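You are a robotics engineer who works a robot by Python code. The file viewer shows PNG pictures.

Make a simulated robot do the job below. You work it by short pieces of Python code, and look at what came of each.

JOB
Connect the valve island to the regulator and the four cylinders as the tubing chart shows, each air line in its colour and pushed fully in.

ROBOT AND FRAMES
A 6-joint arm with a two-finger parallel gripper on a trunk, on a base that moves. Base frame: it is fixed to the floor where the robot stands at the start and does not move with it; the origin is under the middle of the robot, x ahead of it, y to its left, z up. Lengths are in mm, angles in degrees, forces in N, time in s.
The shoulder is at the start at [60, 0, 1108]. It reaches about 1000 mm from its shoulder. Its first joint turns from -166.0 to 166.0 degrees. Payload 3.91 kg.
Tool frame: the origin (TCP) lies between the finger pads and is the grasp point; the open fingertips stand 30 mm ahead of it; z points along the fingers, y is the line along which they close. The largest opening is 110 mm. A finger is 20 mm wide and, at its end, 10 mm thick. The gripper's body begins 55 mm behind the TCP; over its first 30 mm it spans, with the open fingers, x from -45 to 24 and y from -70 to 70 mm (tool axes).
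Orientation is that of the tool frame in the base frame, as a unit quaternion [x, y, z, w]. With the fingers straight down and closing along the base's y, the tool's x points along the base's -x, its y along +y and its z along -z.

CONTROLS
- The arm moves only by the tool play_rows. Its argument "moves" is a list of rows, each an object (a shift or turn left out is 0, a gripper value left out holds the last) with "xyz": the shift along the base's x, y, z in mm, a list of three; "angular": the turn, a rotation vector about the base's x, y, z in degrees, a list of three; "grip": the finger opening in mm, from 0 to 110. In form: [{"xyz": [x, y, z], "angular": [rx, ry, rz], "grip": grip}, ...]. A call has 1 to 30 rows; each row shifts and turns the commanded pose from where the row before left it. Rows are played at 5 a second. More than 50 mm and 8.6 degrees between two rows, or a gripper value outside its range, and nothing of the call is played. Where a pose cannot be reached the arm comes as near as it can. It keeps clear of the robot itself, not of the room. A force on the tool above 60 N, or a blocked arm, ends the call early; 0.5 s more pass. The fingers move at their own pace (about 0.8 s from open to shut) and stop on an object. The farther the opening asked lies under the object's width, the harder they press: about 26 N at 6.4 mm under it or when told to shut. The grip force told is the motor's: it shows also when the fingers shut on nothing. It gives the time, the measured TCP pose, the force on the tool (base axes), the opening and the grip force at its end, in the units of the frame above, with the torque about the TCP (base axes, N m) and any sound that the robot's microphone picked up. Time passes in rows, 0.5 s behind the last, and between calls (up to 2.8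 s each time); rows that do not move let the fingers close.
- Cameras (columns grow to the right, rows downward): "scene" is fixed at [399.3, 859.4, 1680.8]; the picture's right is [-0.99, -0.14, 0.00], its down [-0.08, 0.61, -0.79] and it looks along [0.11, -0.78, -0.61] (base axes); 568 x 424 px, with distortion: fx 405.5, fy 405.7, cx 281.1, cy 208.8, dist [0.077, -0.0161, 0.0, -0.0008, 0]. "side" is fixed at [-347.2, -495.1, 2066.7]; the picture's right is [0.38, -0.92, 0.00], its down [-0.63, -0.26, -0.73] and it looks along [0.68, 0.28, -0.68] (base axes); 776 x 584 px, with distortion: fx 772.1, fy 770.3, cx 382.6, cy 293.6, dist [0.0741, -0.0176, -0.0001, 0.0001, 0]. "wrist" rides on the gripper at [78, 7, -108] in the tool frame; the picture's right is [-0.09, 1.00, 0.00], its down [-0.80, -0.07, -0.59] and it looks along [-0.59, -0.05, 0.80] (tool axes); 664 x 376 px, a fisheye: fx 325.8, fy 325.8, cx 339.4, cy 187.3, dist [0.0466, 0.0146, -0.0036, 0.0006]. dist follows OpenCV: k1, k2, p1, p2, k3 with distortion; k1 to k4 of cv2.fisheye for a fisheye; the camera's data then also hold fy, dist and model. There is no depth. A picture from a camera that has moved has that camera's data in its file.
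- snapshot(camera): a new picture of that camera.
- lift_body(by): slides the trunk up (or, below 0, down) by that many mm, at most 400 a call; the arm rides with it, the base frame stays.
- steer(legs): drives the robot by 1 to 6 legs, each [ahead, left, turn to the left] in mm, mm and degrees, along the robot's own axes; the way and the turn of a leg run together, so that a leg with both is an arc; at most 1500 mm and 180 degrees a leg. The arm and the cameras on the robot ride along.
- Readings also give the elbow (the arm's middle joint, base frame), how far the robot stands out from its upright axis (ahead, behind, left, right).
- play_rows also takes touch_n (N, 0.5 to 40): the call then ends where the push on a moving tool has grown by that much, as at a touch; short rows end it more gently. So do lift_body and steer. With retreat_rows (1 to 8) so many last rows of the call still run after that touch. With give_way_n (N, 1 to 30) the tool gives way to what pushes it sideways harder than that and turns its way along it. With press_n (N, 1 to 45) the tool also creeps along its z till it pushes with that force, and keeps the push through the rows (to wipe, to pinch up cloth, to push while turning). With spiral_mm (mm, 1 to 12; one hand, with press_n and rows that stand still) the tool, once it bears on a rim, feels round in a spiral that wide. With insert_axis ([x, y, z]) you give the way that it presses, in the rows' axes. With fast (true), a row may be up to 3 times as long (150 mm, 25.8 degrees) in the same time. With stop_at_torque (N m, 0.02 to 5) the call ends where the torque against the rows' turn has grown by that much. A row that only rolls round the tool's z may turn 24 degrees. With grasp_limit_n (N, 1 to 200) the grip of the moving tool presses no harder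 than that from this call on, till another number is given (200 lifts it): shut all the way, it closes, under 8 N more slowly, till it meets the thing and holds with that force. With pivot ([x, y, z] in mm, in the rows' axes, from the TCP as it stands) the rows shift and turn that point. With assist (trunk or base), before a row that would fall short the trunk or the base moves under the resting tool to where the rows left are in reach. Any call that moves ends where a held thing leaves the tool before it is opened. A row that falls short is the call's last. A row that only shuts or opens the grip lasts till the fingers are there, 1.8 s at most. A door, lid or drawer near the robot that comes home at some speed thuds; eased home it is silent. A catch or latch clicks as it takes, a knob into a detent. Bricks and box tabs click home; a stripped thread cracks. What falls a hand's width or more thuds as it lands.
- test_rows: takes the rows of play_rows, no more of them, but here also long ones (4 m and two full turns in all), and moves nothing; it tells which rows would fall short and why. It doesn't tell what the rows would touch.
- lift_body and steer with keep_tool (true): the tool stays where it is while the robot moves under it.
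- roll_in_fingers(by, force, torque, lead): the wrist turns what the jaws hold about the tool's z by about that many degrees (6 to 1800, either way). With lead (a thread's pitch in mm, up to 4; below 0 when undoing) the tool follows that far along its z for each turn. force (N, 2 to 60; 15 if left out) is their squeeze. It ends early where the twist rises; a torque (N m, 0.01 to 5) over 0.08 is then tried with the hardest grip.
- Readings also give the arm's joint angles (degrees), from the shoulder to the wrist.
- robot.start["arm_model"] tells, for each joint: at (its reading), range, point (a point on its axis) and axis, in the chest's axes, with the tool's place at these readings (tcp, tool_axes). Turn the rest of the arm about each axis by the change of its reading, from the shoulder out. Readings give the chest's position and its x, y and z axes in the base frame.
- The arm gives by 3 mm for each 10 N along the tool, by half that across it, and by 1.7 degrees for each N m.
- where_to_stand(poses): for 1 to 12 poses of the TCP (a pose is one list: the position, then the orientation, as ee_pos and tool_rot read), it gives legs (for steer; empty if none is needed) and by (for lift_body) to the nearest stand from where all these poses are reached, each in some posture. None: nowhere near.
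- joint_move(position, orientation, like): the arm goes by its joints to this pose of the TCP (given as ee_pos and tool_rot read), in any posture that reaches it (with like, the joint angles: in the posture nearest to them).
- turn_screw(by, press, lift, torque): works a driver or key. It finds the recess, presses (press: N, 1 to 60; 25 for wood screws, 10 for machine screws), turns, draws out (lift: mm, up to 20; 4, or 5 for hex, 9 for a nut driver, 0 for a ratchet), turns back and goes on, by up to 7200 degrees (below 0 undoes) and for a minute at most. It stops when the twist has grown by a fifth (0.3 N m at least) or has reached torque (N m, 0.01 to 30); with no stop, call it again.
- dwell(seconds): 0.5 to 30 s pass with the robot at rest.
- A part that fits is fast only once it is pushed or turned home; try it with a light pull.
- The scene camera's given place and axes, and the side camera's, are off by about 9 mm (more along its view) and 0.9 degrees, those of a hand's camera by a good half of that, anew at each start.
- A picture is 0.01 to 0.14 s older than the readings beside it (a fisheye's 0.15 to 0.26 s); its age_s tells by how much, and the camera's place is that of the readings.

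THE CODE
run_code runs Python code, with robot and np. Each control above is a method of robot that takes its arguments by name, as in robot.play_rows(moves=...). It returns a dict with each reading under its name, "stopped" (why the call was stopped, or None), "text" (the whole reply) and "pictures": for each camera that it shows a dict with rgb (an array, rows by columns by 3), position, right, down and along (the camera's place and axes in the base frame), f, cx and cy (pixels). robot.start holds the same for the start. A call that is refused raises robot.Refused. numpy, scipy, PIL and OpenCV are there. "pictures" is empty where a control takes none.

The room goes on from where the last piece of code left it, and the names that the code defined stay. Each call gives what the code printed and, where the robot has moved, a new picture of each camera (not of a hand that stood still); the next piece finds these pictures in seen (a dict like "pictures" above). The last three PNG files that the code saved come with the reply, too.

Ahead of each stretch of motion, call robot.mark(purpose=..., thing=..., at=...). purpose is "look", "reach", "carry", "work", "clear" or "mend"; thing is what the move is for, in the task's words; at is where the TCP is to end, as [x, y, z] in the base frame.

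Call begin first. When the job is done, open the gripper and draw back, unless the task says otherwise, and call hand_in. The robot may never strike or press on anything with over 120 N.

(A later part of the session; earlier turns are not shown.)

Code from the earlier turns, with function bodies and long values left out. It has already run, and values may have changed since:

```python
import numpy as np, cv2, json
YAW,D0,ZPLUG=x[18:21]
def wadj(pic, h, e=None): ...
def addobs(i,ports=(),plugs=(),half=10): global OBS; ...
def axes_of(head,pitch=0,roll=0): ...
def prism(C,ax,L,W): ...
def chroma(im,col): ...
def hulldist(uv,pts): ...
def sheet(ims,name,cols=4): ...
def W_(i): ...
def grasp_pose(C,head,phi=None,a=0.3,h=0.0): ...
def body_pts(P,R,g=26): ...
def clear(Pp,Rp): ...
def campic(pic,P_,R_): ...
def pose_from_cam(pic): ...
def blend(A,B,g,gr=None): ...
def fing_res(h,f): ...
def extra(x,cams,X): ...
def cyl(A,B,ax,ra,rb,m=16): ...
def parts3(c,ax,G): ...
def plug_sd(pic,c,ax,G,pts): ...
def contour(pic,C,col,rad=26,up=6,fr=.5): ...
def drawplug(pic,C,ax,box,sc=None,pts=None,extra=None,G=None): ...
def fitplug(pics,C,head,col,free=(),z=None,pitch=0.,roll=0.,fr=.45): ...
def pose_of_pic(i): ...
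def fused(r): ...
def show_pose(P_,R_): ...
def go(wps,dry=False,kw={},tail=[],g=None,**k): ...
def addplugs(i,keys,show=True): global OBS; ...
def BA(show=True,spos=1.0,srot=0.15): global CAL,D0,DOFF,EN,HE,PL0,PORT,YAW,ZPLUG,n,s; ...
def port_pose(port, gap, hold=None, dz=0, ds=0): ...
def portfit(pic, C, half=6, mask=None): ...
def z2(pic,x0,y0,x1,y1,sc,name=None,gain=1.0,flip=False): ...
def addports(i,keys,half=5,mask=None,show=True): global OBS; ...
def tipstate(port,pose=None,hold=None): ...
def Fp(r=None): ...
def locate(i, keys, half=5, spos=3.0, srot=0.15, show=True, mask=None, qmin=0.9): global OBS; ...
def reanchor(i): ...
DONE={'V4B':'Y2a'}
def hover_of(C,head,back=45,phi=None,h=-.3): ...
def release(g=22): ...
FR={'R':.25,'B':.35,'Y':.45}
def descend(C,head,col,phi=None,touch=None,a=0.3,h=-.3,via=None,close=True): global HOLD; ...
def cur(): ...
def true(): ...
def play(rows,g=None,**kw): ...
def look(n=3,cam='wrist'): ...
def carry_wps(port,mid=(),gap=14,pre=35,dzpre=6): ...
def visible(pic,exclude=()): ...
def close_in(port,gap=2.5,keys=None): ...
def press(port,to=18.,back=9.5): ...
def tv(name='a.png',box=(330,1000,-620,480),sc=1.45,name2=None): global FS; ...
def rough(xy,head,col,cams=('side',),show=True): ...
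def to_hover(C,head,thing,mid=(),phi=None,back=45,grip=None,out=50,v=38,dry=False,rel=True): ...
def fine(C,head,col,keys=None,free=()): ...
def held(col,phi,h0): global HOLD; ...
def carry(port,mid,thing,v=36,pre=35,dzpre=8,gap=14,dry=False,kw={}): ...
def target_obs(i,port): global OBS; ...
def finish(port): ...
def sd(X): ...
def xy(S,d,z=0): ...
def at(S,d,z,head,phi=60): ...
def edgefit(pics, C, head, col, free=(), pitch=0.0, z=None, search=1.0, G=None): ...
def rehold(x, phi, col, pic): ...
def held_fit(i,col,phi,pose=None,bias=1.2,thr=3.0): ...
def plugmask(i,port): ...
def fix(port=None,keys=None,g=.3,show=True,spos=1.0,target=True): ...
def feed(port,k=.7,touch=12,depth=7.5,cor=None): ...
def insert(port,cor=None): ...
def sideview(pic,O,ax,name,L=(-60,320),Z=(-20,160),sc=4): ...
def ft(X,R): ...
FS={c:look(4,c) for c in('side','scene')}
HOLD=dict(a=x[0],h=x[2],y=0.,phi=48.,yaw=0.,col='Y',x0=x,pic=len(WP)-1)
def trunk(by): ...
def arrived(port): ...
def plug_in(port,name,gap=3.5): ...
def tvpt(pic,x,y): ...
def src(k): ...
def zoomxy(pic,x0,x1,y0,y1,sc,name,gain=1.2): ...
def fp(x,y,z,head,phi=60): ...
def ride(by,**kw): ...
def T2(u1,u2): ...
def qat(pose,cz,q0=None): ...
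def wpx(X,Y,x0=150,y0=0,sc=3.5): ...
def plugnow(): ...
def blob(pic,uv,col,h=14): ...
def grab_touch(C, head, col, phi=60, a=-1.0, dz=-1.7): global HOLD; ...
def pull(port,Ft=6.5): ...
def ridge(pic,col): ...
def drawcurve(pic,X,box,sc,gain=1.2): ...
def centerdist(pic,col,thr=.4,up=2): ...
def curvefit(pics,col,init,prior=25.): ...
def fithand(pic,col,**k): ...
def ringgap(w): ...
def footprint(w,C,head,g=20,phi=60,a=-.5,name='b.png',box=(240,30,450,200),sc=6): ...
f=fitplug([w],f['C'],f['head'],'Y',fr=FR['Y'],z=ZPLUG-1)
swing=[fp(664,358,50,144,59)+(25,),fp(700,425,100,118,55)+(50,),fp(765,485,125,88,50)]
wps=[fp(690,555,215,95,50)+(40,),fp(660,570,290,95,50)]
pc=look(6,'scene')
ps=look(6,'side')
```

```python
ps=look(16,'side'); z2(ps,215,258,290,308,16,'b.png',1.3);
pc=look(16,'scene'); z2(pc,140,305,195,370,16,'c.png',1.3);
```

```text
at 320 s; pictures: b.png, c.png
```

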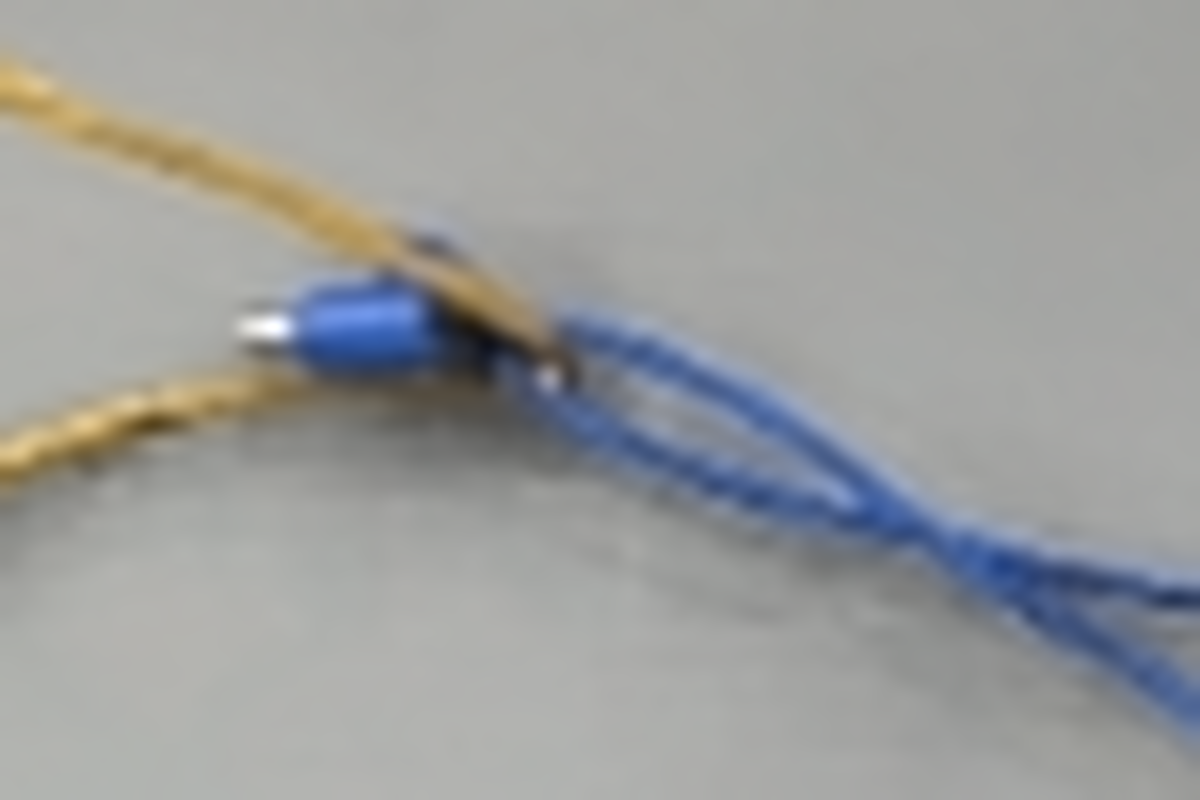

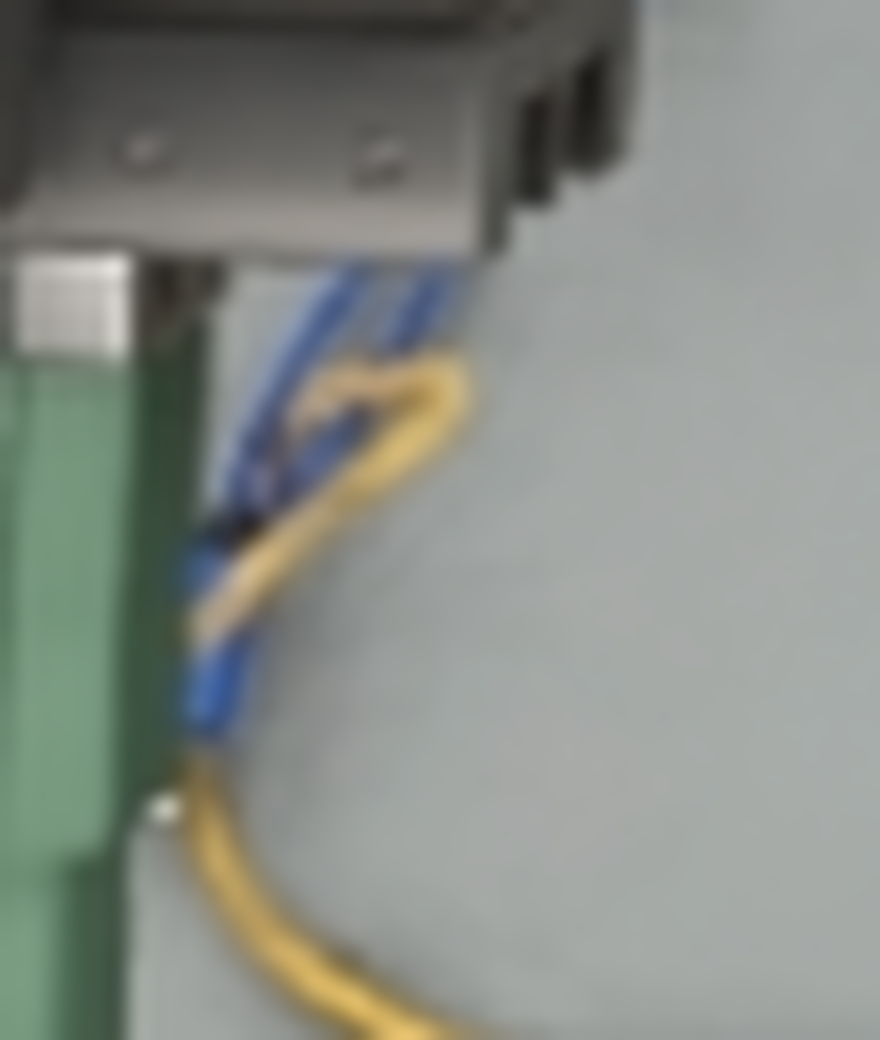

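```python
wps=[fp(630,620,330,92,48)]
go(wps,dry=True,v=12)
r=go(wps,v=12,tail=[{}],kw=dict(touch_n=4))
pc=look(6,'scene'); z2(pc,60,240,260,420,6,'c.png',1.3);
ps=look(6,'side'); z2(ps,150,190,370,380,5,'b.png',1.3);
```

```text
8 rows; q min [-43.  51.  24.  31.  76. -57.   0.] max [-38.  51.  28.  33.  78. -48.   0.] end [-43.  51.  24.  31.  76. -48.   0.] dq [1. 0. 1. 0. 0. 1. 0.] clear of face plane 999, lowest 289.4 over table
t 323.5 pos [631.5, 598.6, 1180.9] head -267.9 phi 48.3 roll 0.1 F [0.4, 0.8, 0.1] T [0.04, -0.01, 0.0] g 11.3 25.3 q [-43.3  50.9  23.4  30.9  77.3 -47.9] chest [51.0, 41.6, 1007.2] STOP None
    ["joints allow a turn about the tool's z of: [220.0, -120.0]"]
   read-cmd (n,s,z) [ 1.1  1.1 -0. ] [-0.26  0.05  0.1 ]
at 324 s; pictures: scene, wrist, side, c.png, b.png
```

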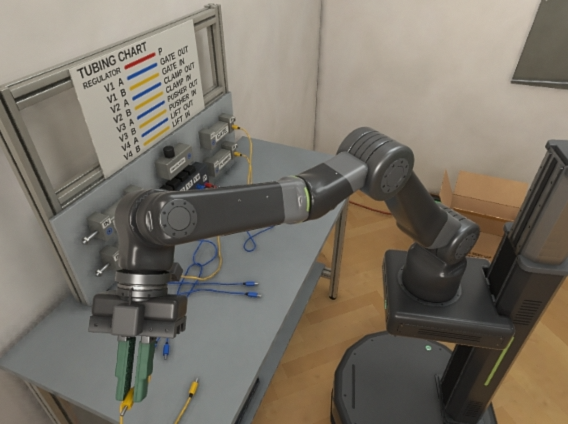

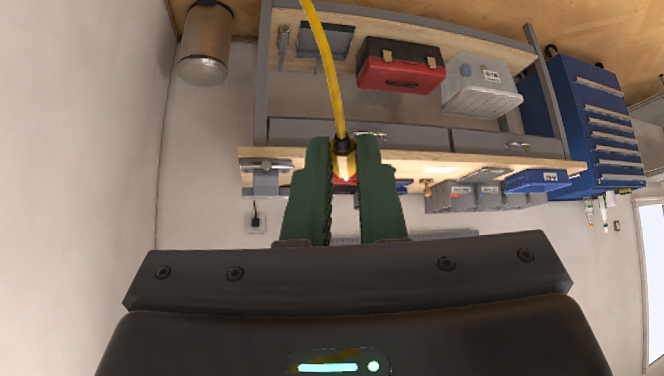

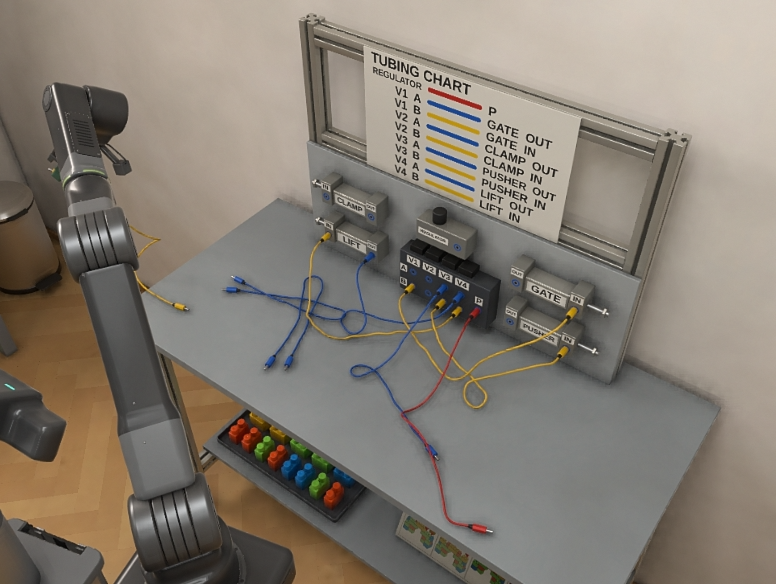

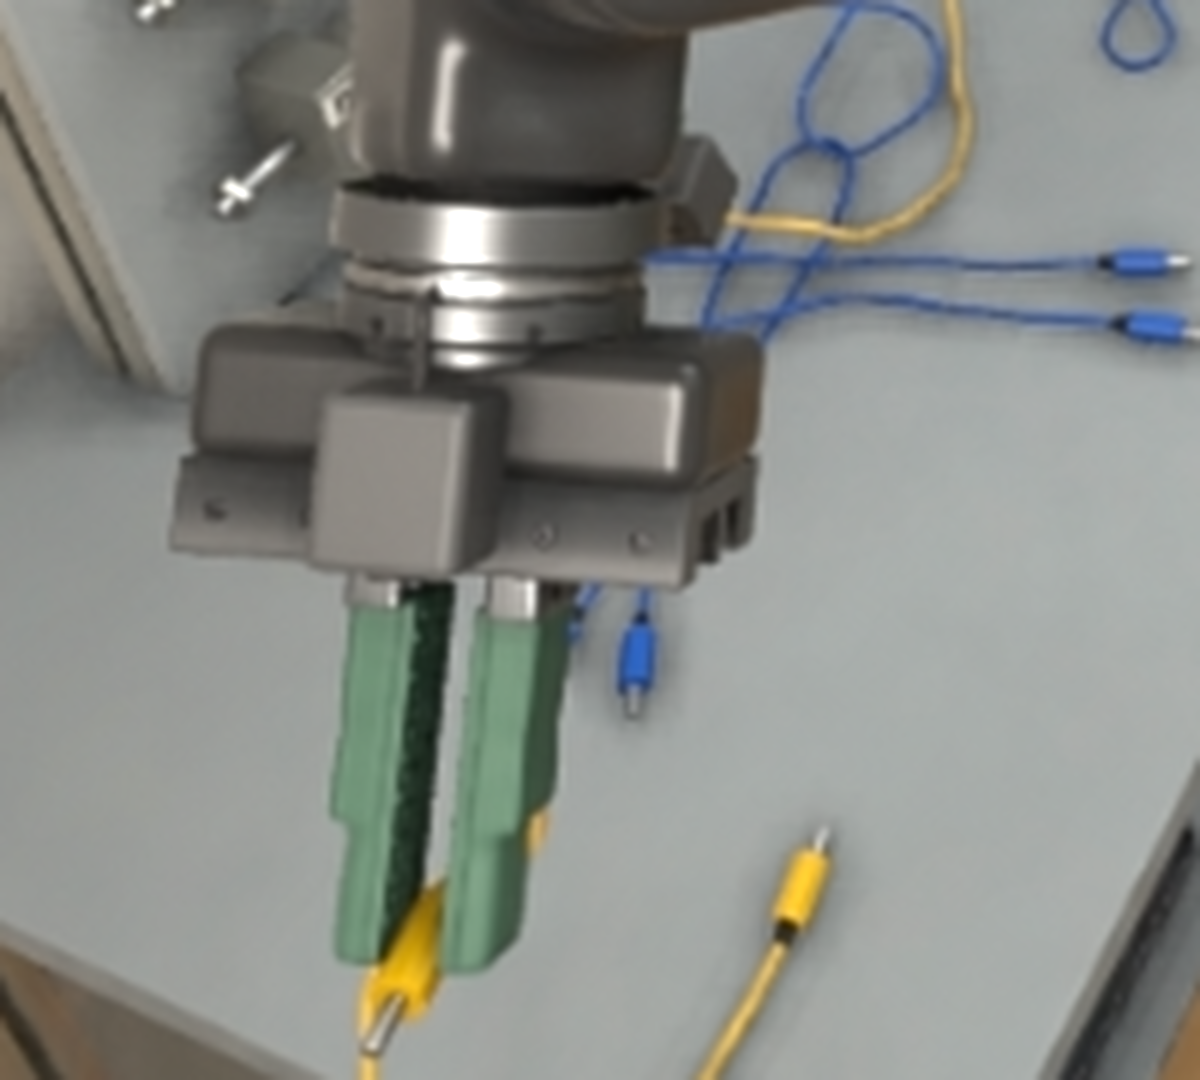

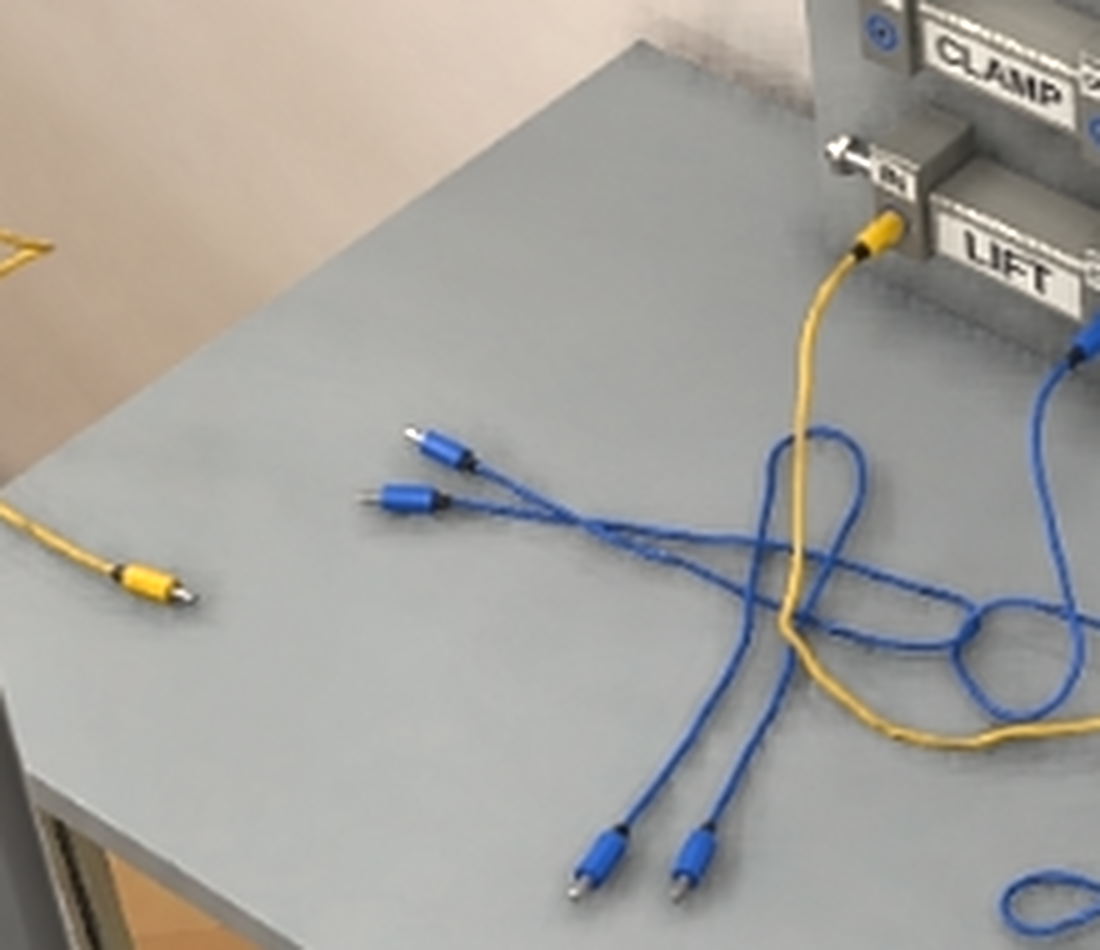

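```python
mid=[fp(730,430,350,52,54)+(90,),at(-265,120,270,-5,60)+(50,)]
carry('CI',mid,'yellow air line end',dry=True,v=32,pre=30,dzpre=14)
w=carry('CI',mid,'yellow air line end',v=32,pre=30,dzpre=14)
tv('b.png',(450,980,-150,560),1.4,'c.png')
```

```text
19 rows; q min [-43.  38.  24. -20.  58. -48.   0.] max [-19.  55.  51.  31.  77.  42.   0.] end [-19.  55.  41. -19.  60.  41.   0.] dq [1. 4. 4. 4. 3. 7. 0.] clear of face plane 33, lowest 195.1 over table
19 rows; q min [-43.  38.  24. -20.  58. -48.   0.] max [-19.  55.  51.  31.  77.  42.   0.] end [-19.  55.  41. -19.  60.  41.   0.] dq [1. 4. 4. 4. 3. 7. 0.] clear of face plane 33, lowest 195.1 over table
t 328.5 pos [871.4, 184.6, 1046.8] head -14.9 phi 60.1 roll -0.2 F [-0.2, -0.1, -1.0] T [0.01, 0.03, 0.01] g 11.3 26.7 q [-19.4  55.4  40.7 -19.1  59.7  40.4] chest [51.2, 40.3, 1006.9] STOP None
    ["joints allow a turn about the tool's z of: [130.0, -210.0]"]
   read-cmd (n,s,z) [-0.7  0.6 -1.9] [-0.16  0.1  -0.02]
pic 81
in hand: a 2.44 y 0.02 h 1.07 yaw -0.3 pitch 1.1  rms 0.39 n 239
  CO ds 0.92 dz -1.30 q 0.98;  V1A ds 3.12 dz -3.25 q 0.84;  V2A ds 4.01 dz -3.45 q 0.80;  V2B ds 3.71 dz -4.14 q 0.80;  CI ds -0.77 dz -0.95 q 0.98;
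  e [1.89 0.75 0.  ] [-0.09 -0.02  0.05] rms 0.42 pos [ 873.2  183.5 1047.3] head -14.9 phi 60.0 roll -0.2
  tip in/right/up [-12.6   1.3  -1.4]  commanded [-13.7   0.5  -0.7]
  ring residual ds -0.17 dz 0.00 q 0.98
at 329 s; pictures: scene, wrist, side, a.png, b.png, c.png
```

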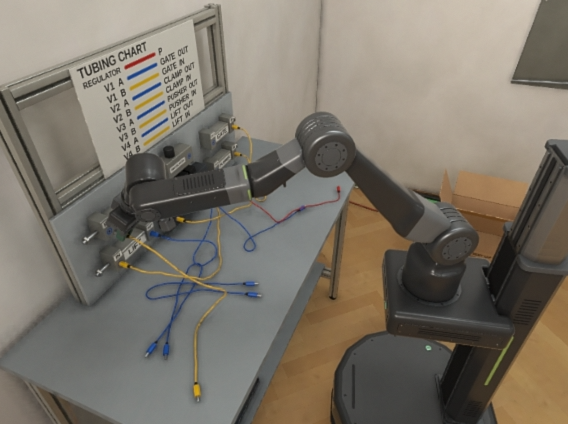

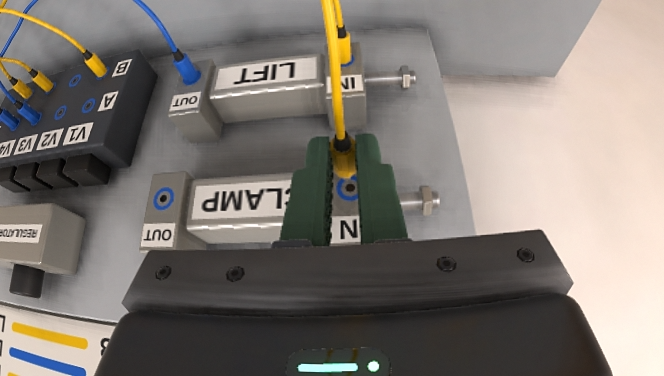

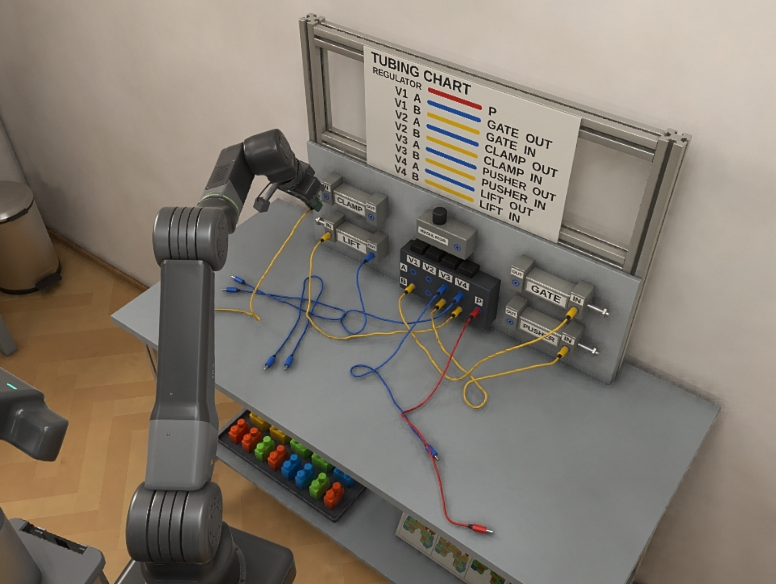

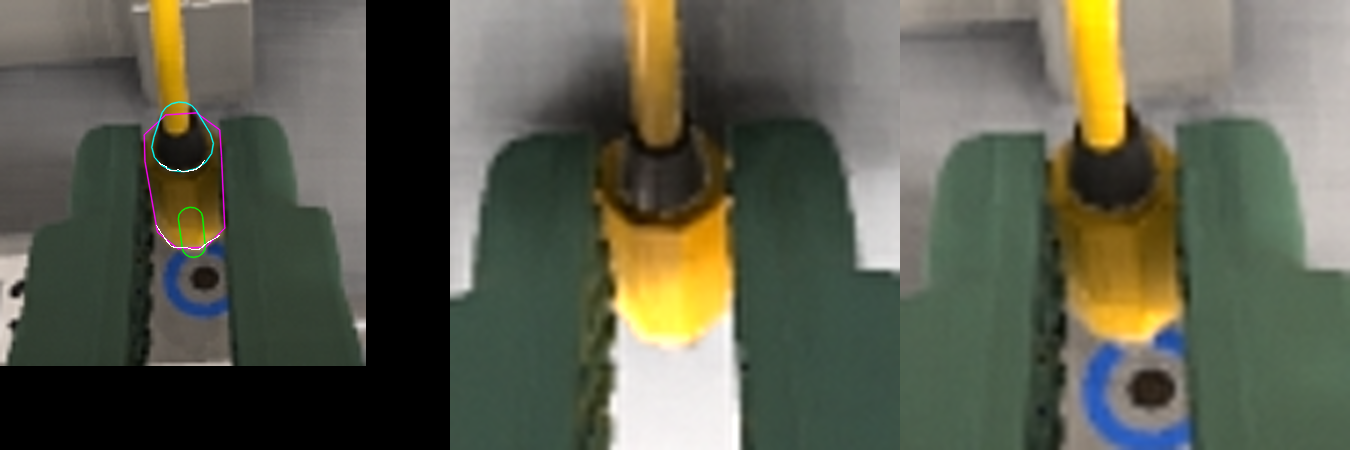

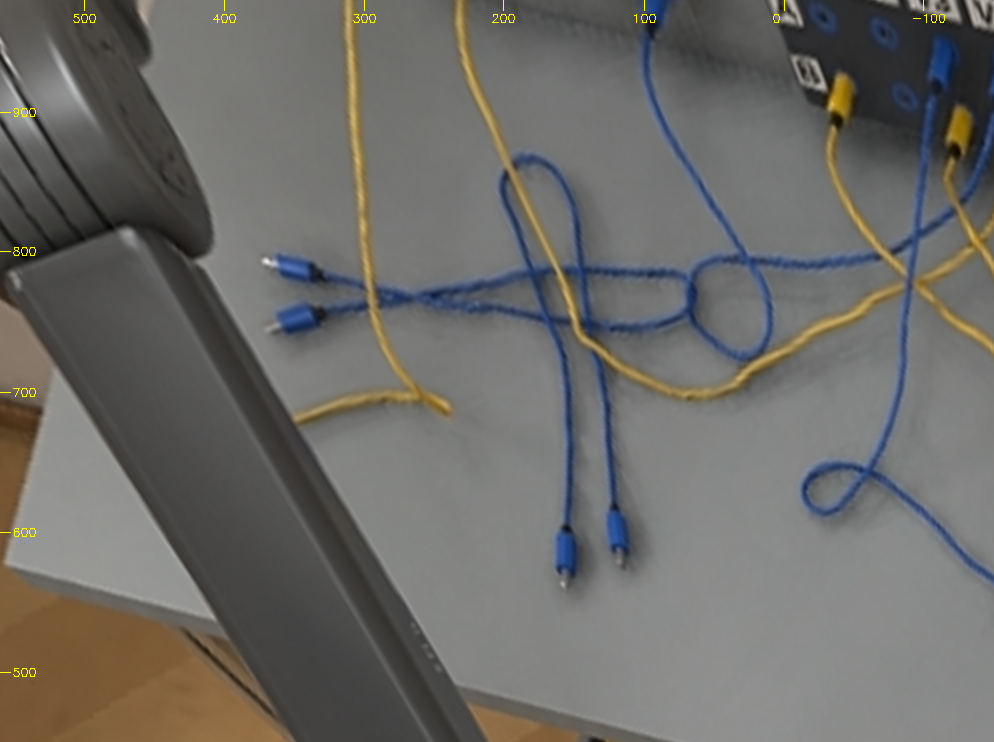

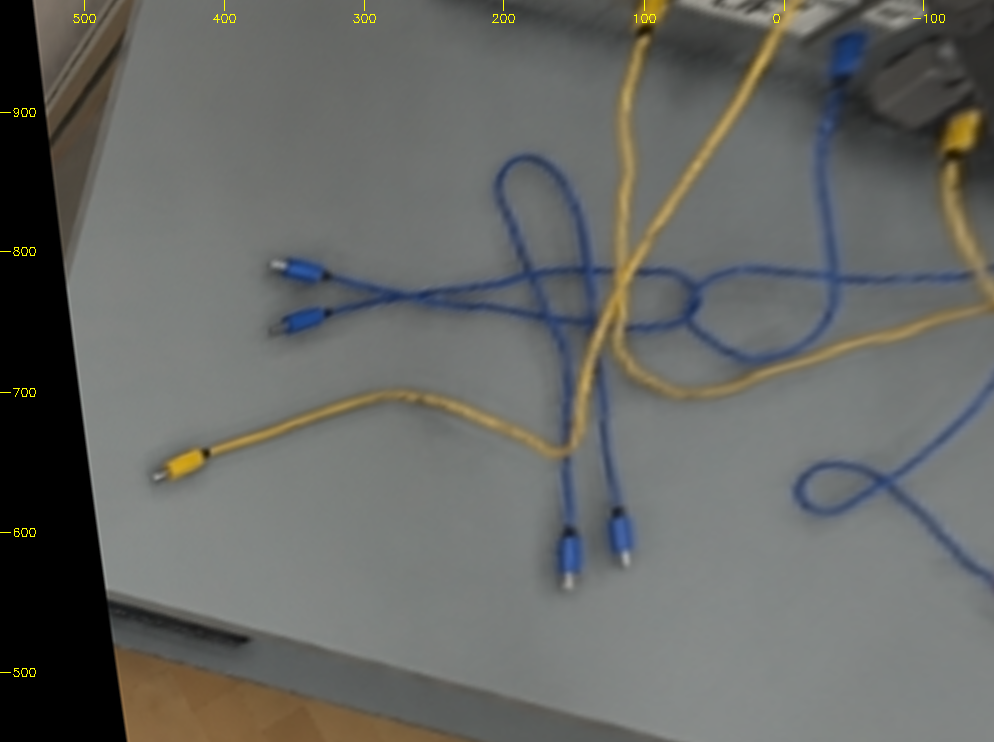

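```python
print(HOLD, DONE)
print(cur())
```

```text
{'a': np.float64(3.099127966230271), 'h': np.float64(1.0589911943685129), 'y': 0.0, 'phi': 60, 'yaw': 0.0, 'col': 'Y', 'x0': array([ 3.09912797, -0.63141854,  1.05899119, -1.68854387,  1.83839503]), 'pic': 79} {'V4B': 'Y2a', 'V4A': 'B3a', 'LO': 'B3b', 'PI': 'Y3a', 'V3B': 'Y3b', 'GI': 'Y4b', 'LI': 'Y2b', 'V1B': 'Y4a', 'P': 'Rb', 'V3A': 'B4n'}
(array([ 872.41826221,  184.4801356 , 1048.02955411]), array([[-0.83722084,  0.25691586,  0.48275823],
       [ 0.22175717,  0.96643251, -0.12973806],
       [-0.49988501, -0.00156431, -0.86609037]]))
at 329 s; pictures: none, as the robot has not moved
```

```python
w=look()
z2(w,0,0,664,376,2,'a.png',1.2)
```

```text
pic 82
at 329 s; pictures: a.png
```

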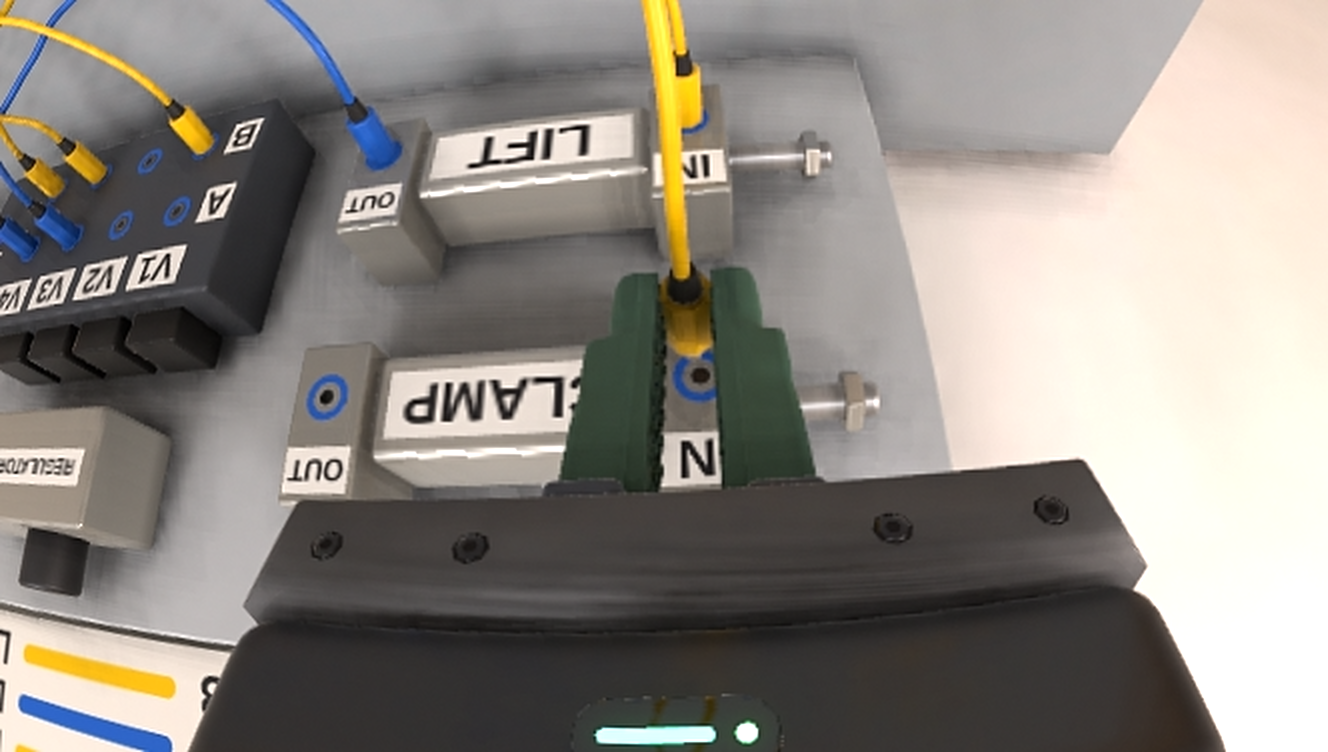

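```python
HOLD.update(a=2.5,h=1.0)
print(tipstate('CI',true()))
ok=plug_in('CI','Y1r'); print(ok)
```

```text
[-13.2   1.3  -1.5]
t 329.7 pos [882.5, 182.8, 1049.7] head -14.8 phi 60.1 roll -0.2 F [0.5, -1.5, -0.3] T [0.02, 0.0, 0.03] g 11.3 25.8 q [-19.1  57.   37.3 -18.6  61.4  39.3] chest [51.4, 40.3, 1006.9] STOP None
    ["joints allow a turn about the tool's z of: [130.0, -210.0]"]
   read-cmd (n,s,z) [-0.6 -0.5  0.9] [-0.18  0.1   0.09]
pic 83
  CO ds 0.02 dz -1.39 q 0.99;  V1A ds 1.23 dz -2.30 q 0.84;  V2A ds 1.66 dz -2.39 q 0.81;  CI ds -0.40 dz -1.19 q 0.98;
  e [0.41 0.33 0.76] [-0.07 -0.04  0.01] rms 0.12 pos [ 883.   182.2 1050.4] head -14.8 phi 60.0 roll -0.2
  tip in/right/up [-3.5 -0.   1.6]  commanded [-3.6 -0.1  0.2]
  ring residual ds -0.01 dz -0.02 q 0.98
t 331.2 pos [892.8, 180.3, 1046.8] head -14.6 phi 60.2 roll -0.0 F [-3.6, 0.8, -1.0] T [0.03, 0.12, 0.01] g 12.0 25.7 q [-18.6  58.8  34.  -18.   62.8  38.2] chest [51.1, 40.4, 1006.9] STOP None
    ["joints allow a turn about the tool's z of: [130.0, -210.0]"]
   read-cmd (n,s,z) [-1.  -0.7 -1.1] [0.06 0.17 0.23]
  fed: tip [ 6.4 -0.9 -2.1] cmd [ 7.5 -0.1 -0.9] F [-3.7  0.2 -1. ]
t 332.3 pos [899.6, 179.0, 1048.0] head -14.9 phi 60.7 roll -0.3 F [-10.9, 1.7, -2.2] T [0.06, 0.32, -0.06] g 12.0 25.8 q [-18.3  60.4  30.4 -17.3  65.1  37. ] chest [50.2, 40.6, 1007.9] STOP None
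    ["joints allow a turn about the tool's z of: [130.0, -210.0]", 'heard: snap']
   read-cmd (n,s,z) [-4.6 -1.1  0.1] [-0.03  0.77 -0.05]
  pressed: tip [13.1 -1.1 -1.3] cmd [18.  -0.1 -0.9] F [-11.    1.2  -2.2] ['heard: snap']
t 333.2 pos [898.2, 179.5, 1047.4] head -14.5 phi 59.7 roll -0.0 F [6.7, 2.2, -0.7] T [0.07, -0.15, 0.12] g 12.0 26.3 q [-18.4  59.2  33.3 -18.   62.4  37.8] chest [52.6, 40.7, 1008.6] STOP None
    ['mean force: [5.38, 2.73, -0.42]', "joints allow a turn about the tool's z of: [130.0, -210.0]"]
   read-cmd (n,s,z) [ 1.9 -1.3 -0.5] [-0.03 -0.27  0.36]
pic 84
  tip in/right/up [12.3 -1.3 -0.2]  commanded [10.  -0.1 -0.9]
  pulled: F [ 4.5 -4.  -0.4] [] ring (10.6, 16.0, 5.4)
HOLDS
True
at 333 s; pictures: scene, wrist, side, a.png
```

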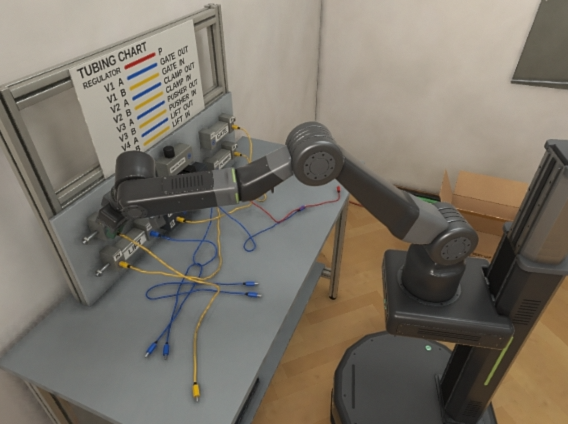

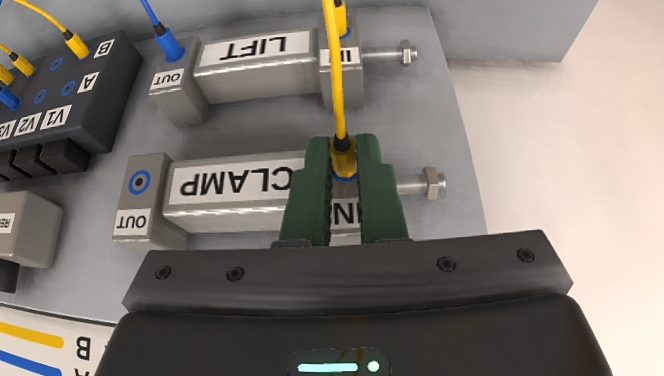

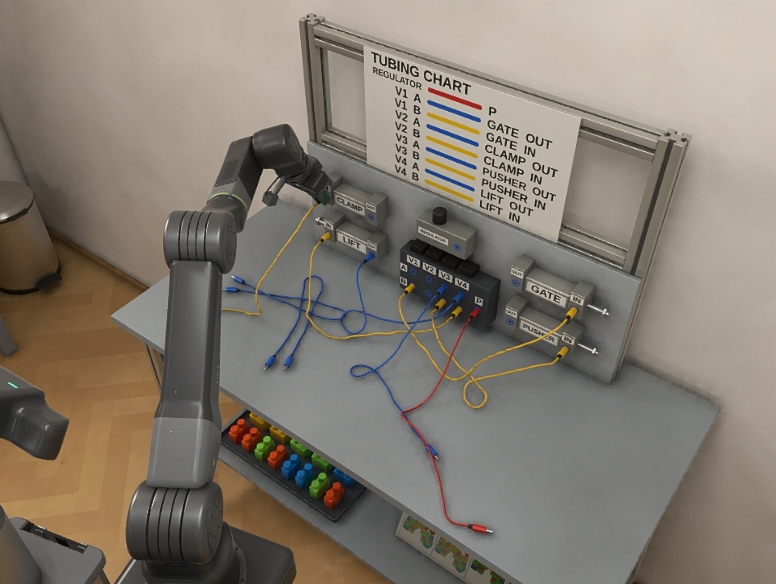

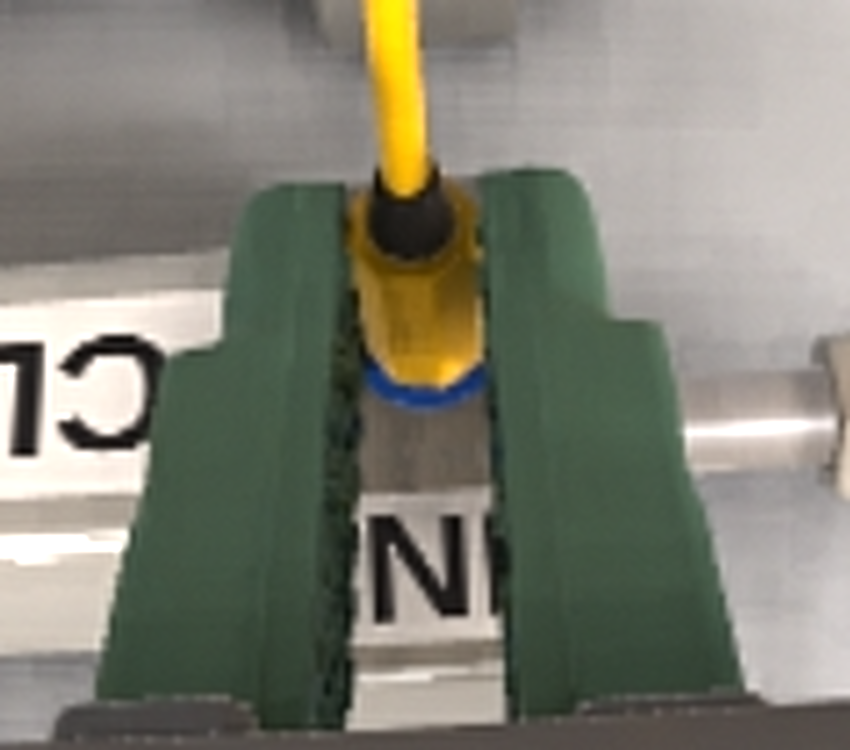

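```python
tv('a.png',box=(480,1000,-200,520),sc=1.9,name2='b.png')
z2(FS['scene'],90,190,330,420,5,'c.png',1.2)
```

```text
at 333 s; pictures: a.png, b.png, c.png
```

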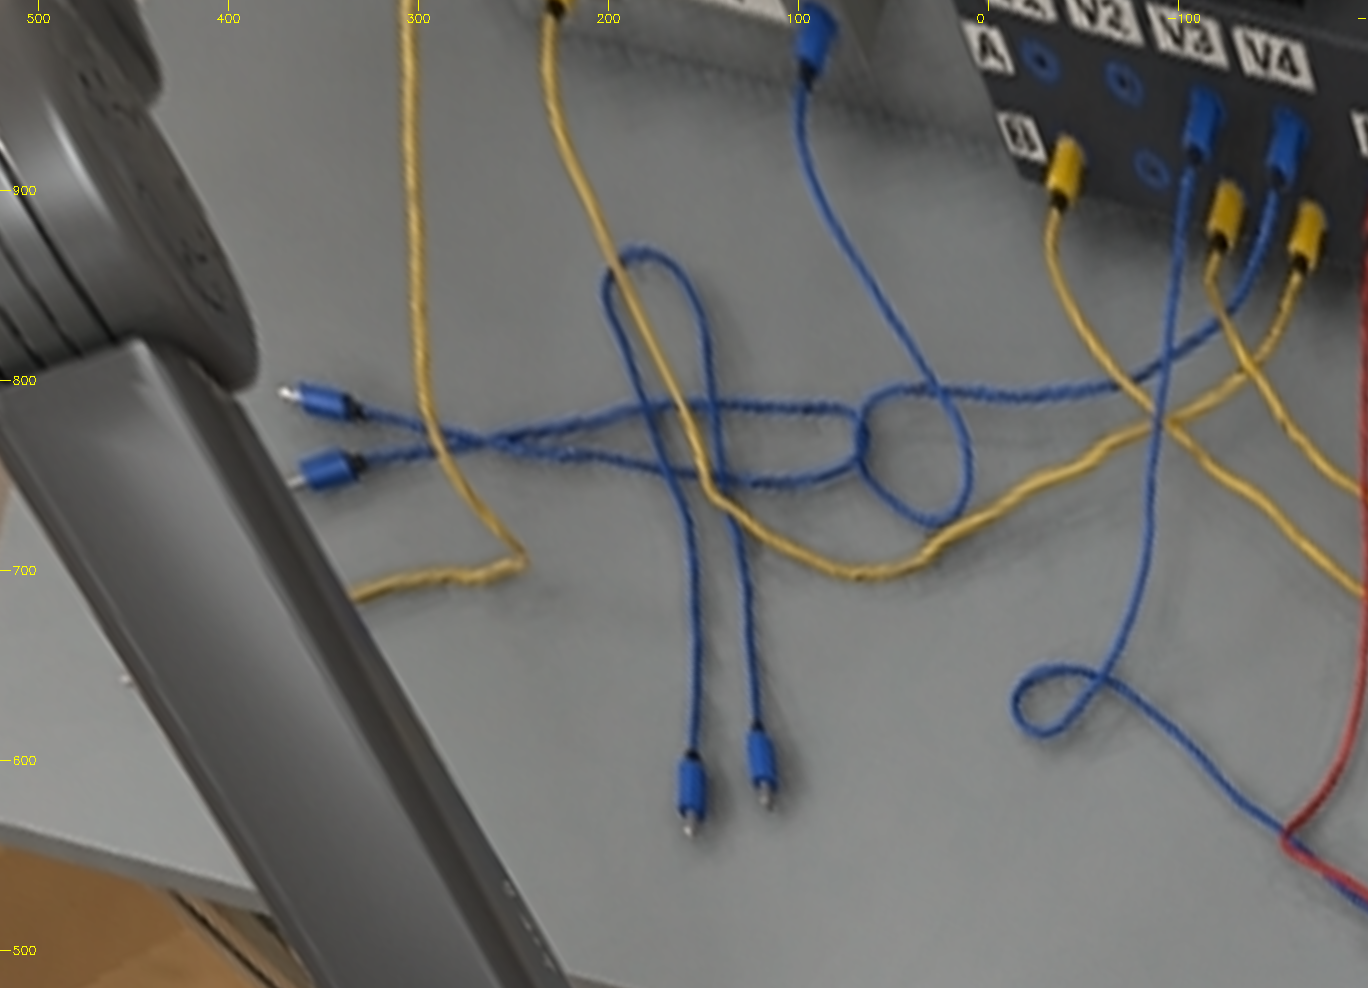

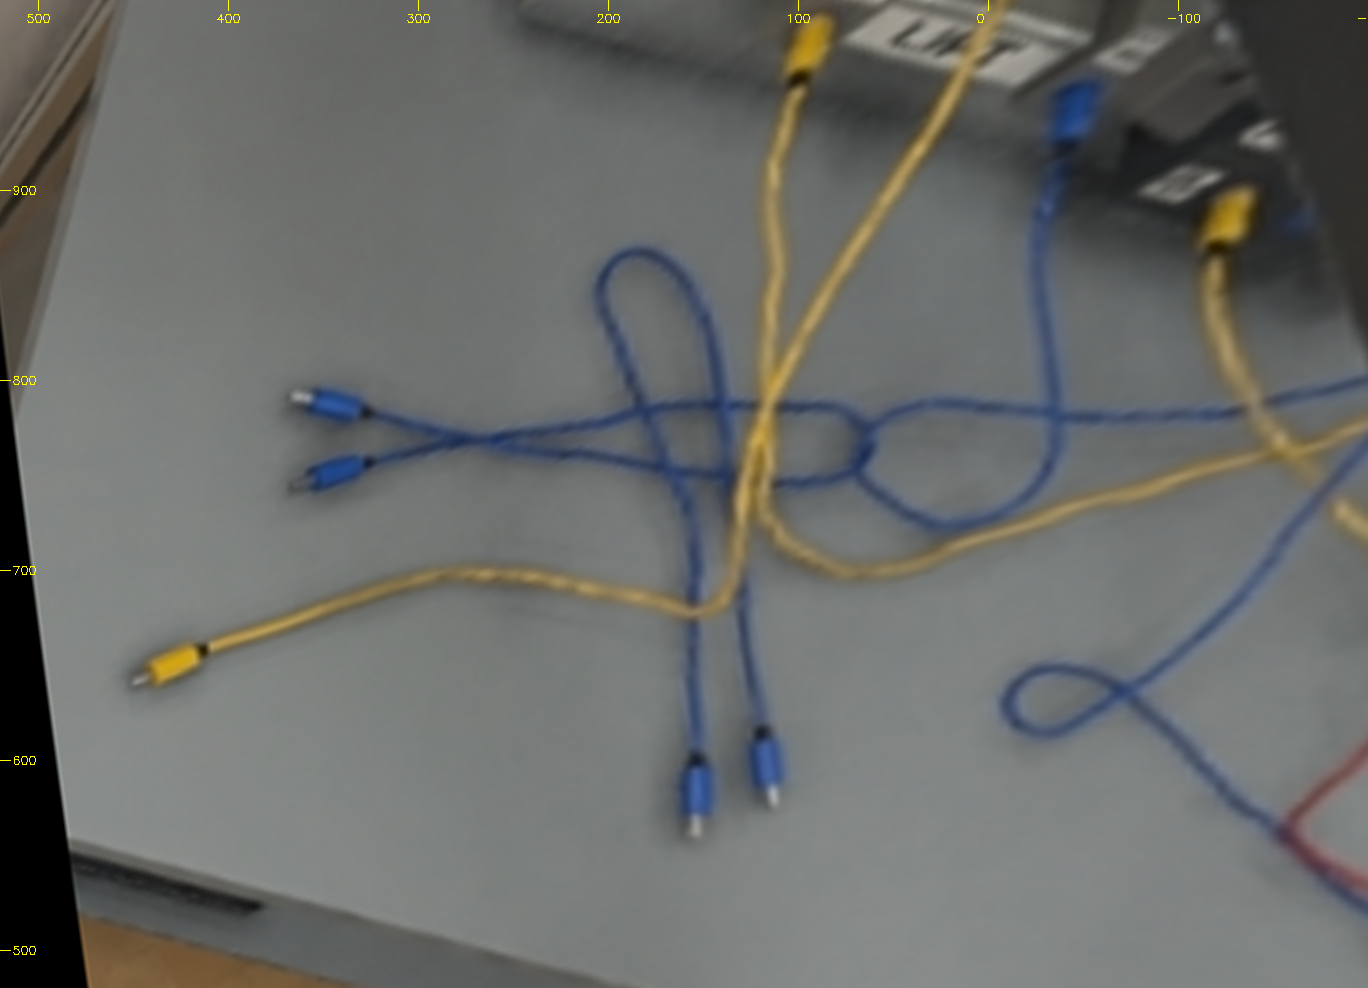

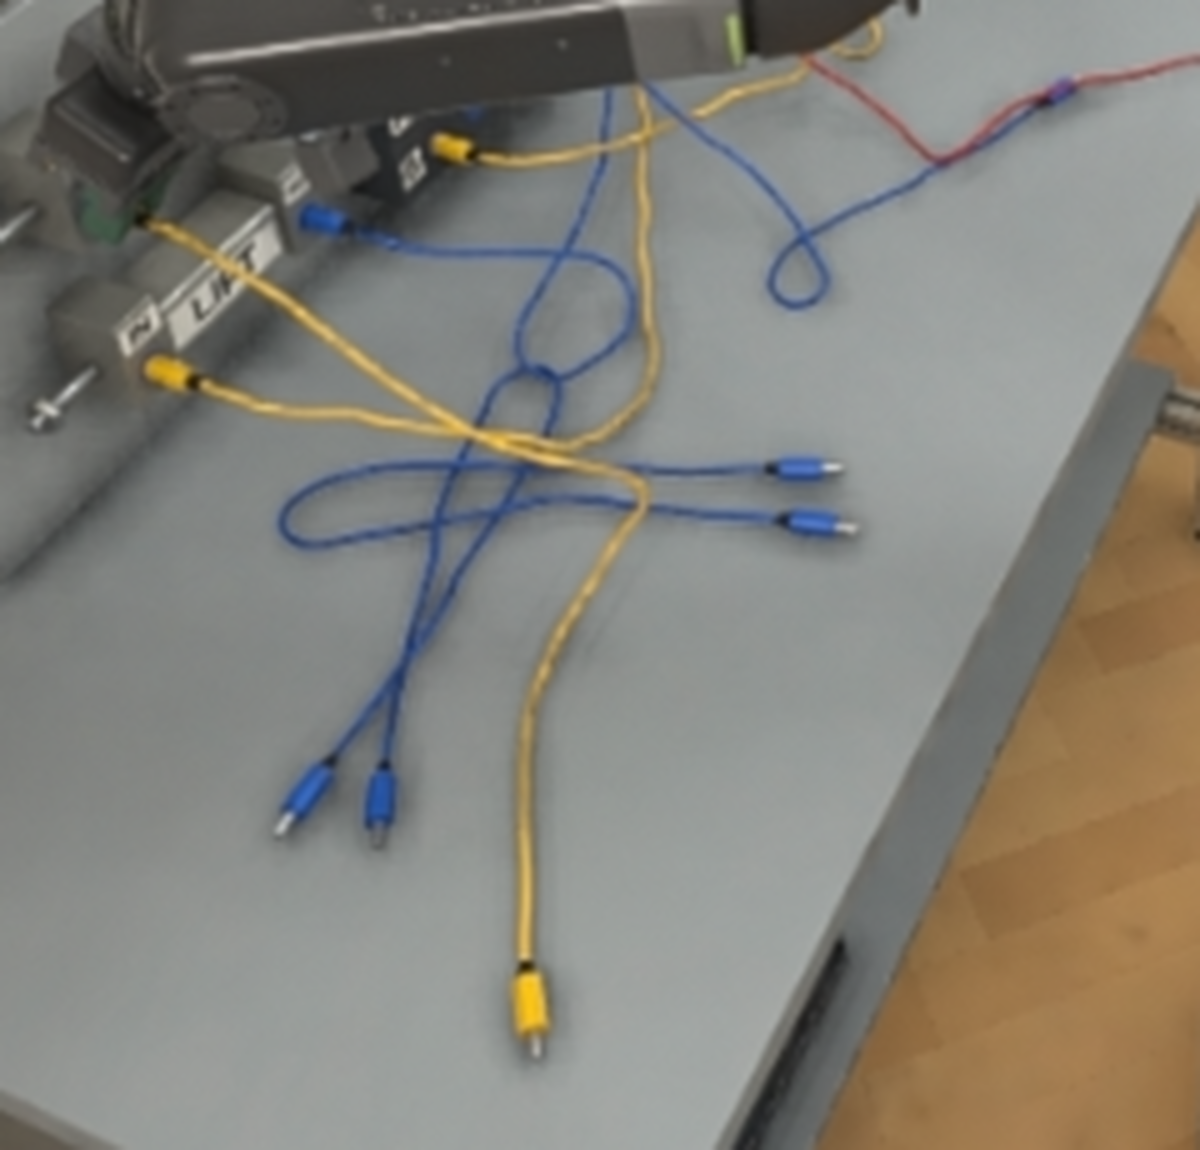

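```python
f=rough((598,120),186,'B',cams=('side','scene')); CB2r,HB2r=f['C'],f['head']
f2=rough((584,156),178,'B',cams=('side','scene'))
sheet(f['ims']+f2['ims'],'a.png')
init=[xy(-243,40,195),[830,190,ZPLUG+170],[770,198,ZPLUG+130],[710,205,ZPLUG+85],[668,210,ZPLUG+45],[685,250,ZPLUG+10],[697,300,ZPLUG-2],[675,370,ZPLUG-3]]
Y1c=curvefit([FS['side'],FS['scene']],'Y',init); print((Y1c-[0,0,ZPLUG]).round(0))
print(sd(CB2r))
mid=[at(-225,170,215,35)+(50,),at(-235,270,150,115)+(50,)]
for h in (178,180,183):
    to_hover(np.r_[CB2r[:2],ZPLUG-2],h,'blue line',mid=mid,dry=True)
    print(qat(grasp_pose(np.r_[CB2r[:2],ZPLUG-2],h,60),1008,np.array([10,40,70,0,90,-165.])))
```

```text
rough [598.1 118.1 828.6] 187.5 0.55
rough [583.4 154.4 828.6] 180.2 0.57
[[885. 182. 195.]
 [829. 196. 168.]
 [769. 213. 136.]
 [694. 226. 108.]
 [654. 210.  74.]
 [677. 227.  29.]
 [696. 264.   0.]
 [688. 335.  -5.]]
[-108.  304.]
28 rows; q min [ -19.   37.   34.  -18.   49. -167.    0.] max [-12.  59.  65.  31.  97.  38.   0.] end [ -12.   57.   61.    7.   92. -167.    0.] dq [ 1.  5.  7.  6.  5. 11.  0.] clear of face plane 8, lowest 37.7 over table
(array([ -13.,   58.,   66.,    8.,   85., -167.]), 0.0)
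29 rows; q min [ -19.   37.   34.  -18.   49. -168.    0.] max [-12.  59.  65.  31.  98.  38.   0.] end [ -13.   57.   60.    6.   92. -168.    0.] dq [ 1.  5.  7.  5.  5. 11.  0.] clear of face plane 8, lowest 37.7 over table
(array([ -14.,   58.,   66.,    7.,   86., -169.]), 0.0)
29 rows; q min [ -19.   37.   34.  -18.   49. -171.    0.] max [-12.  59.  65.  31.  98.  38.   0.] end [ -14.   57.   60.    5.   92. -171.    0.] dq [ 1.  5.  7.  6.  5. 11.  0.] clear of face plane 8, lowest 37.7 over table
(array([ -14.,   58.,   66.,    6.,   86., -171.]), 0.0)
at 333 s; pictures: a.png
```

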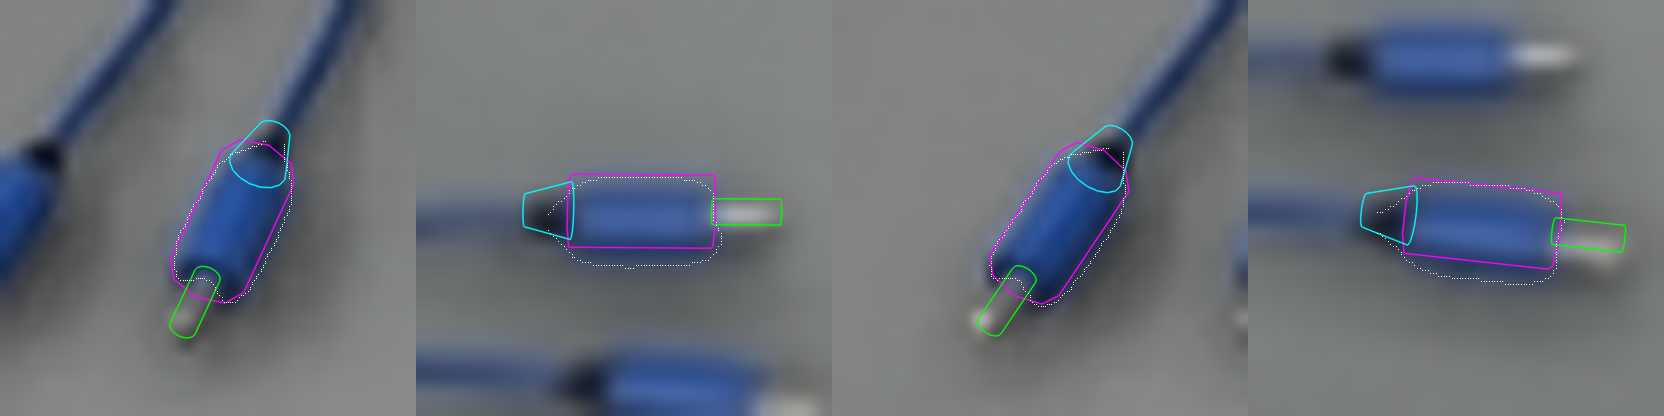

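```python
mid=[at(-205,165,215,35)+(50,),at(-150,250,150,115)+(50,)]
C=np.r_[CB2r[:2],ZPLUG-2]
w=to_hover(C,181,'blue air line, first end',mid=mid)
f=fitplug([w],C,186,'B',fr=FR['B'],z=ZPLUG-2); print(f['C'].round(1),round(f['head'],1),f['rms'])
sheet(f['ims']+[z2(w,220,40,470,250,3,None,1.2)],'a.png')
footprint(w,f['C'],181,22)
```

```text
29 rows; q min [ -19.   37.   34.  -18.   49. -169.    0.] max [-5. 59. 65. 31. 98. 38.  0.] end [ -13.   57.   60.    6.   92. -169.    0.] dq [ 1.  5.  8.  6.  5. 11.  0.] clear of face plane 8, lowest 37.7 over table
released 21.9 [-0.4 -0.3 -0.2]
t 341.5 pos [636.3, 119.0, 891.7] head -178.9 phi 59.8 roll 0.2 F [0.6, -0.1, -0.1] T [-0.01, -0.01, -0.01] g 21.9 0.0 q [ -13.1   57.2   59.8    5.9   92.7 -169.1] chest [52.5, 41.0, 1007.4] STOP None
    ["joints allow a turn about the tool's z of: [340.0, 0.0]"]
   read-cmd (n,s,z) [ 0.9 -0.5  0.4] [-0.18  0.16  0.12]
pic 85
[598.1 120.2 826.6] 186.8 0.23565657805462356
at 341 s; pictures: scene, wrist, side, a.png, b.png
```

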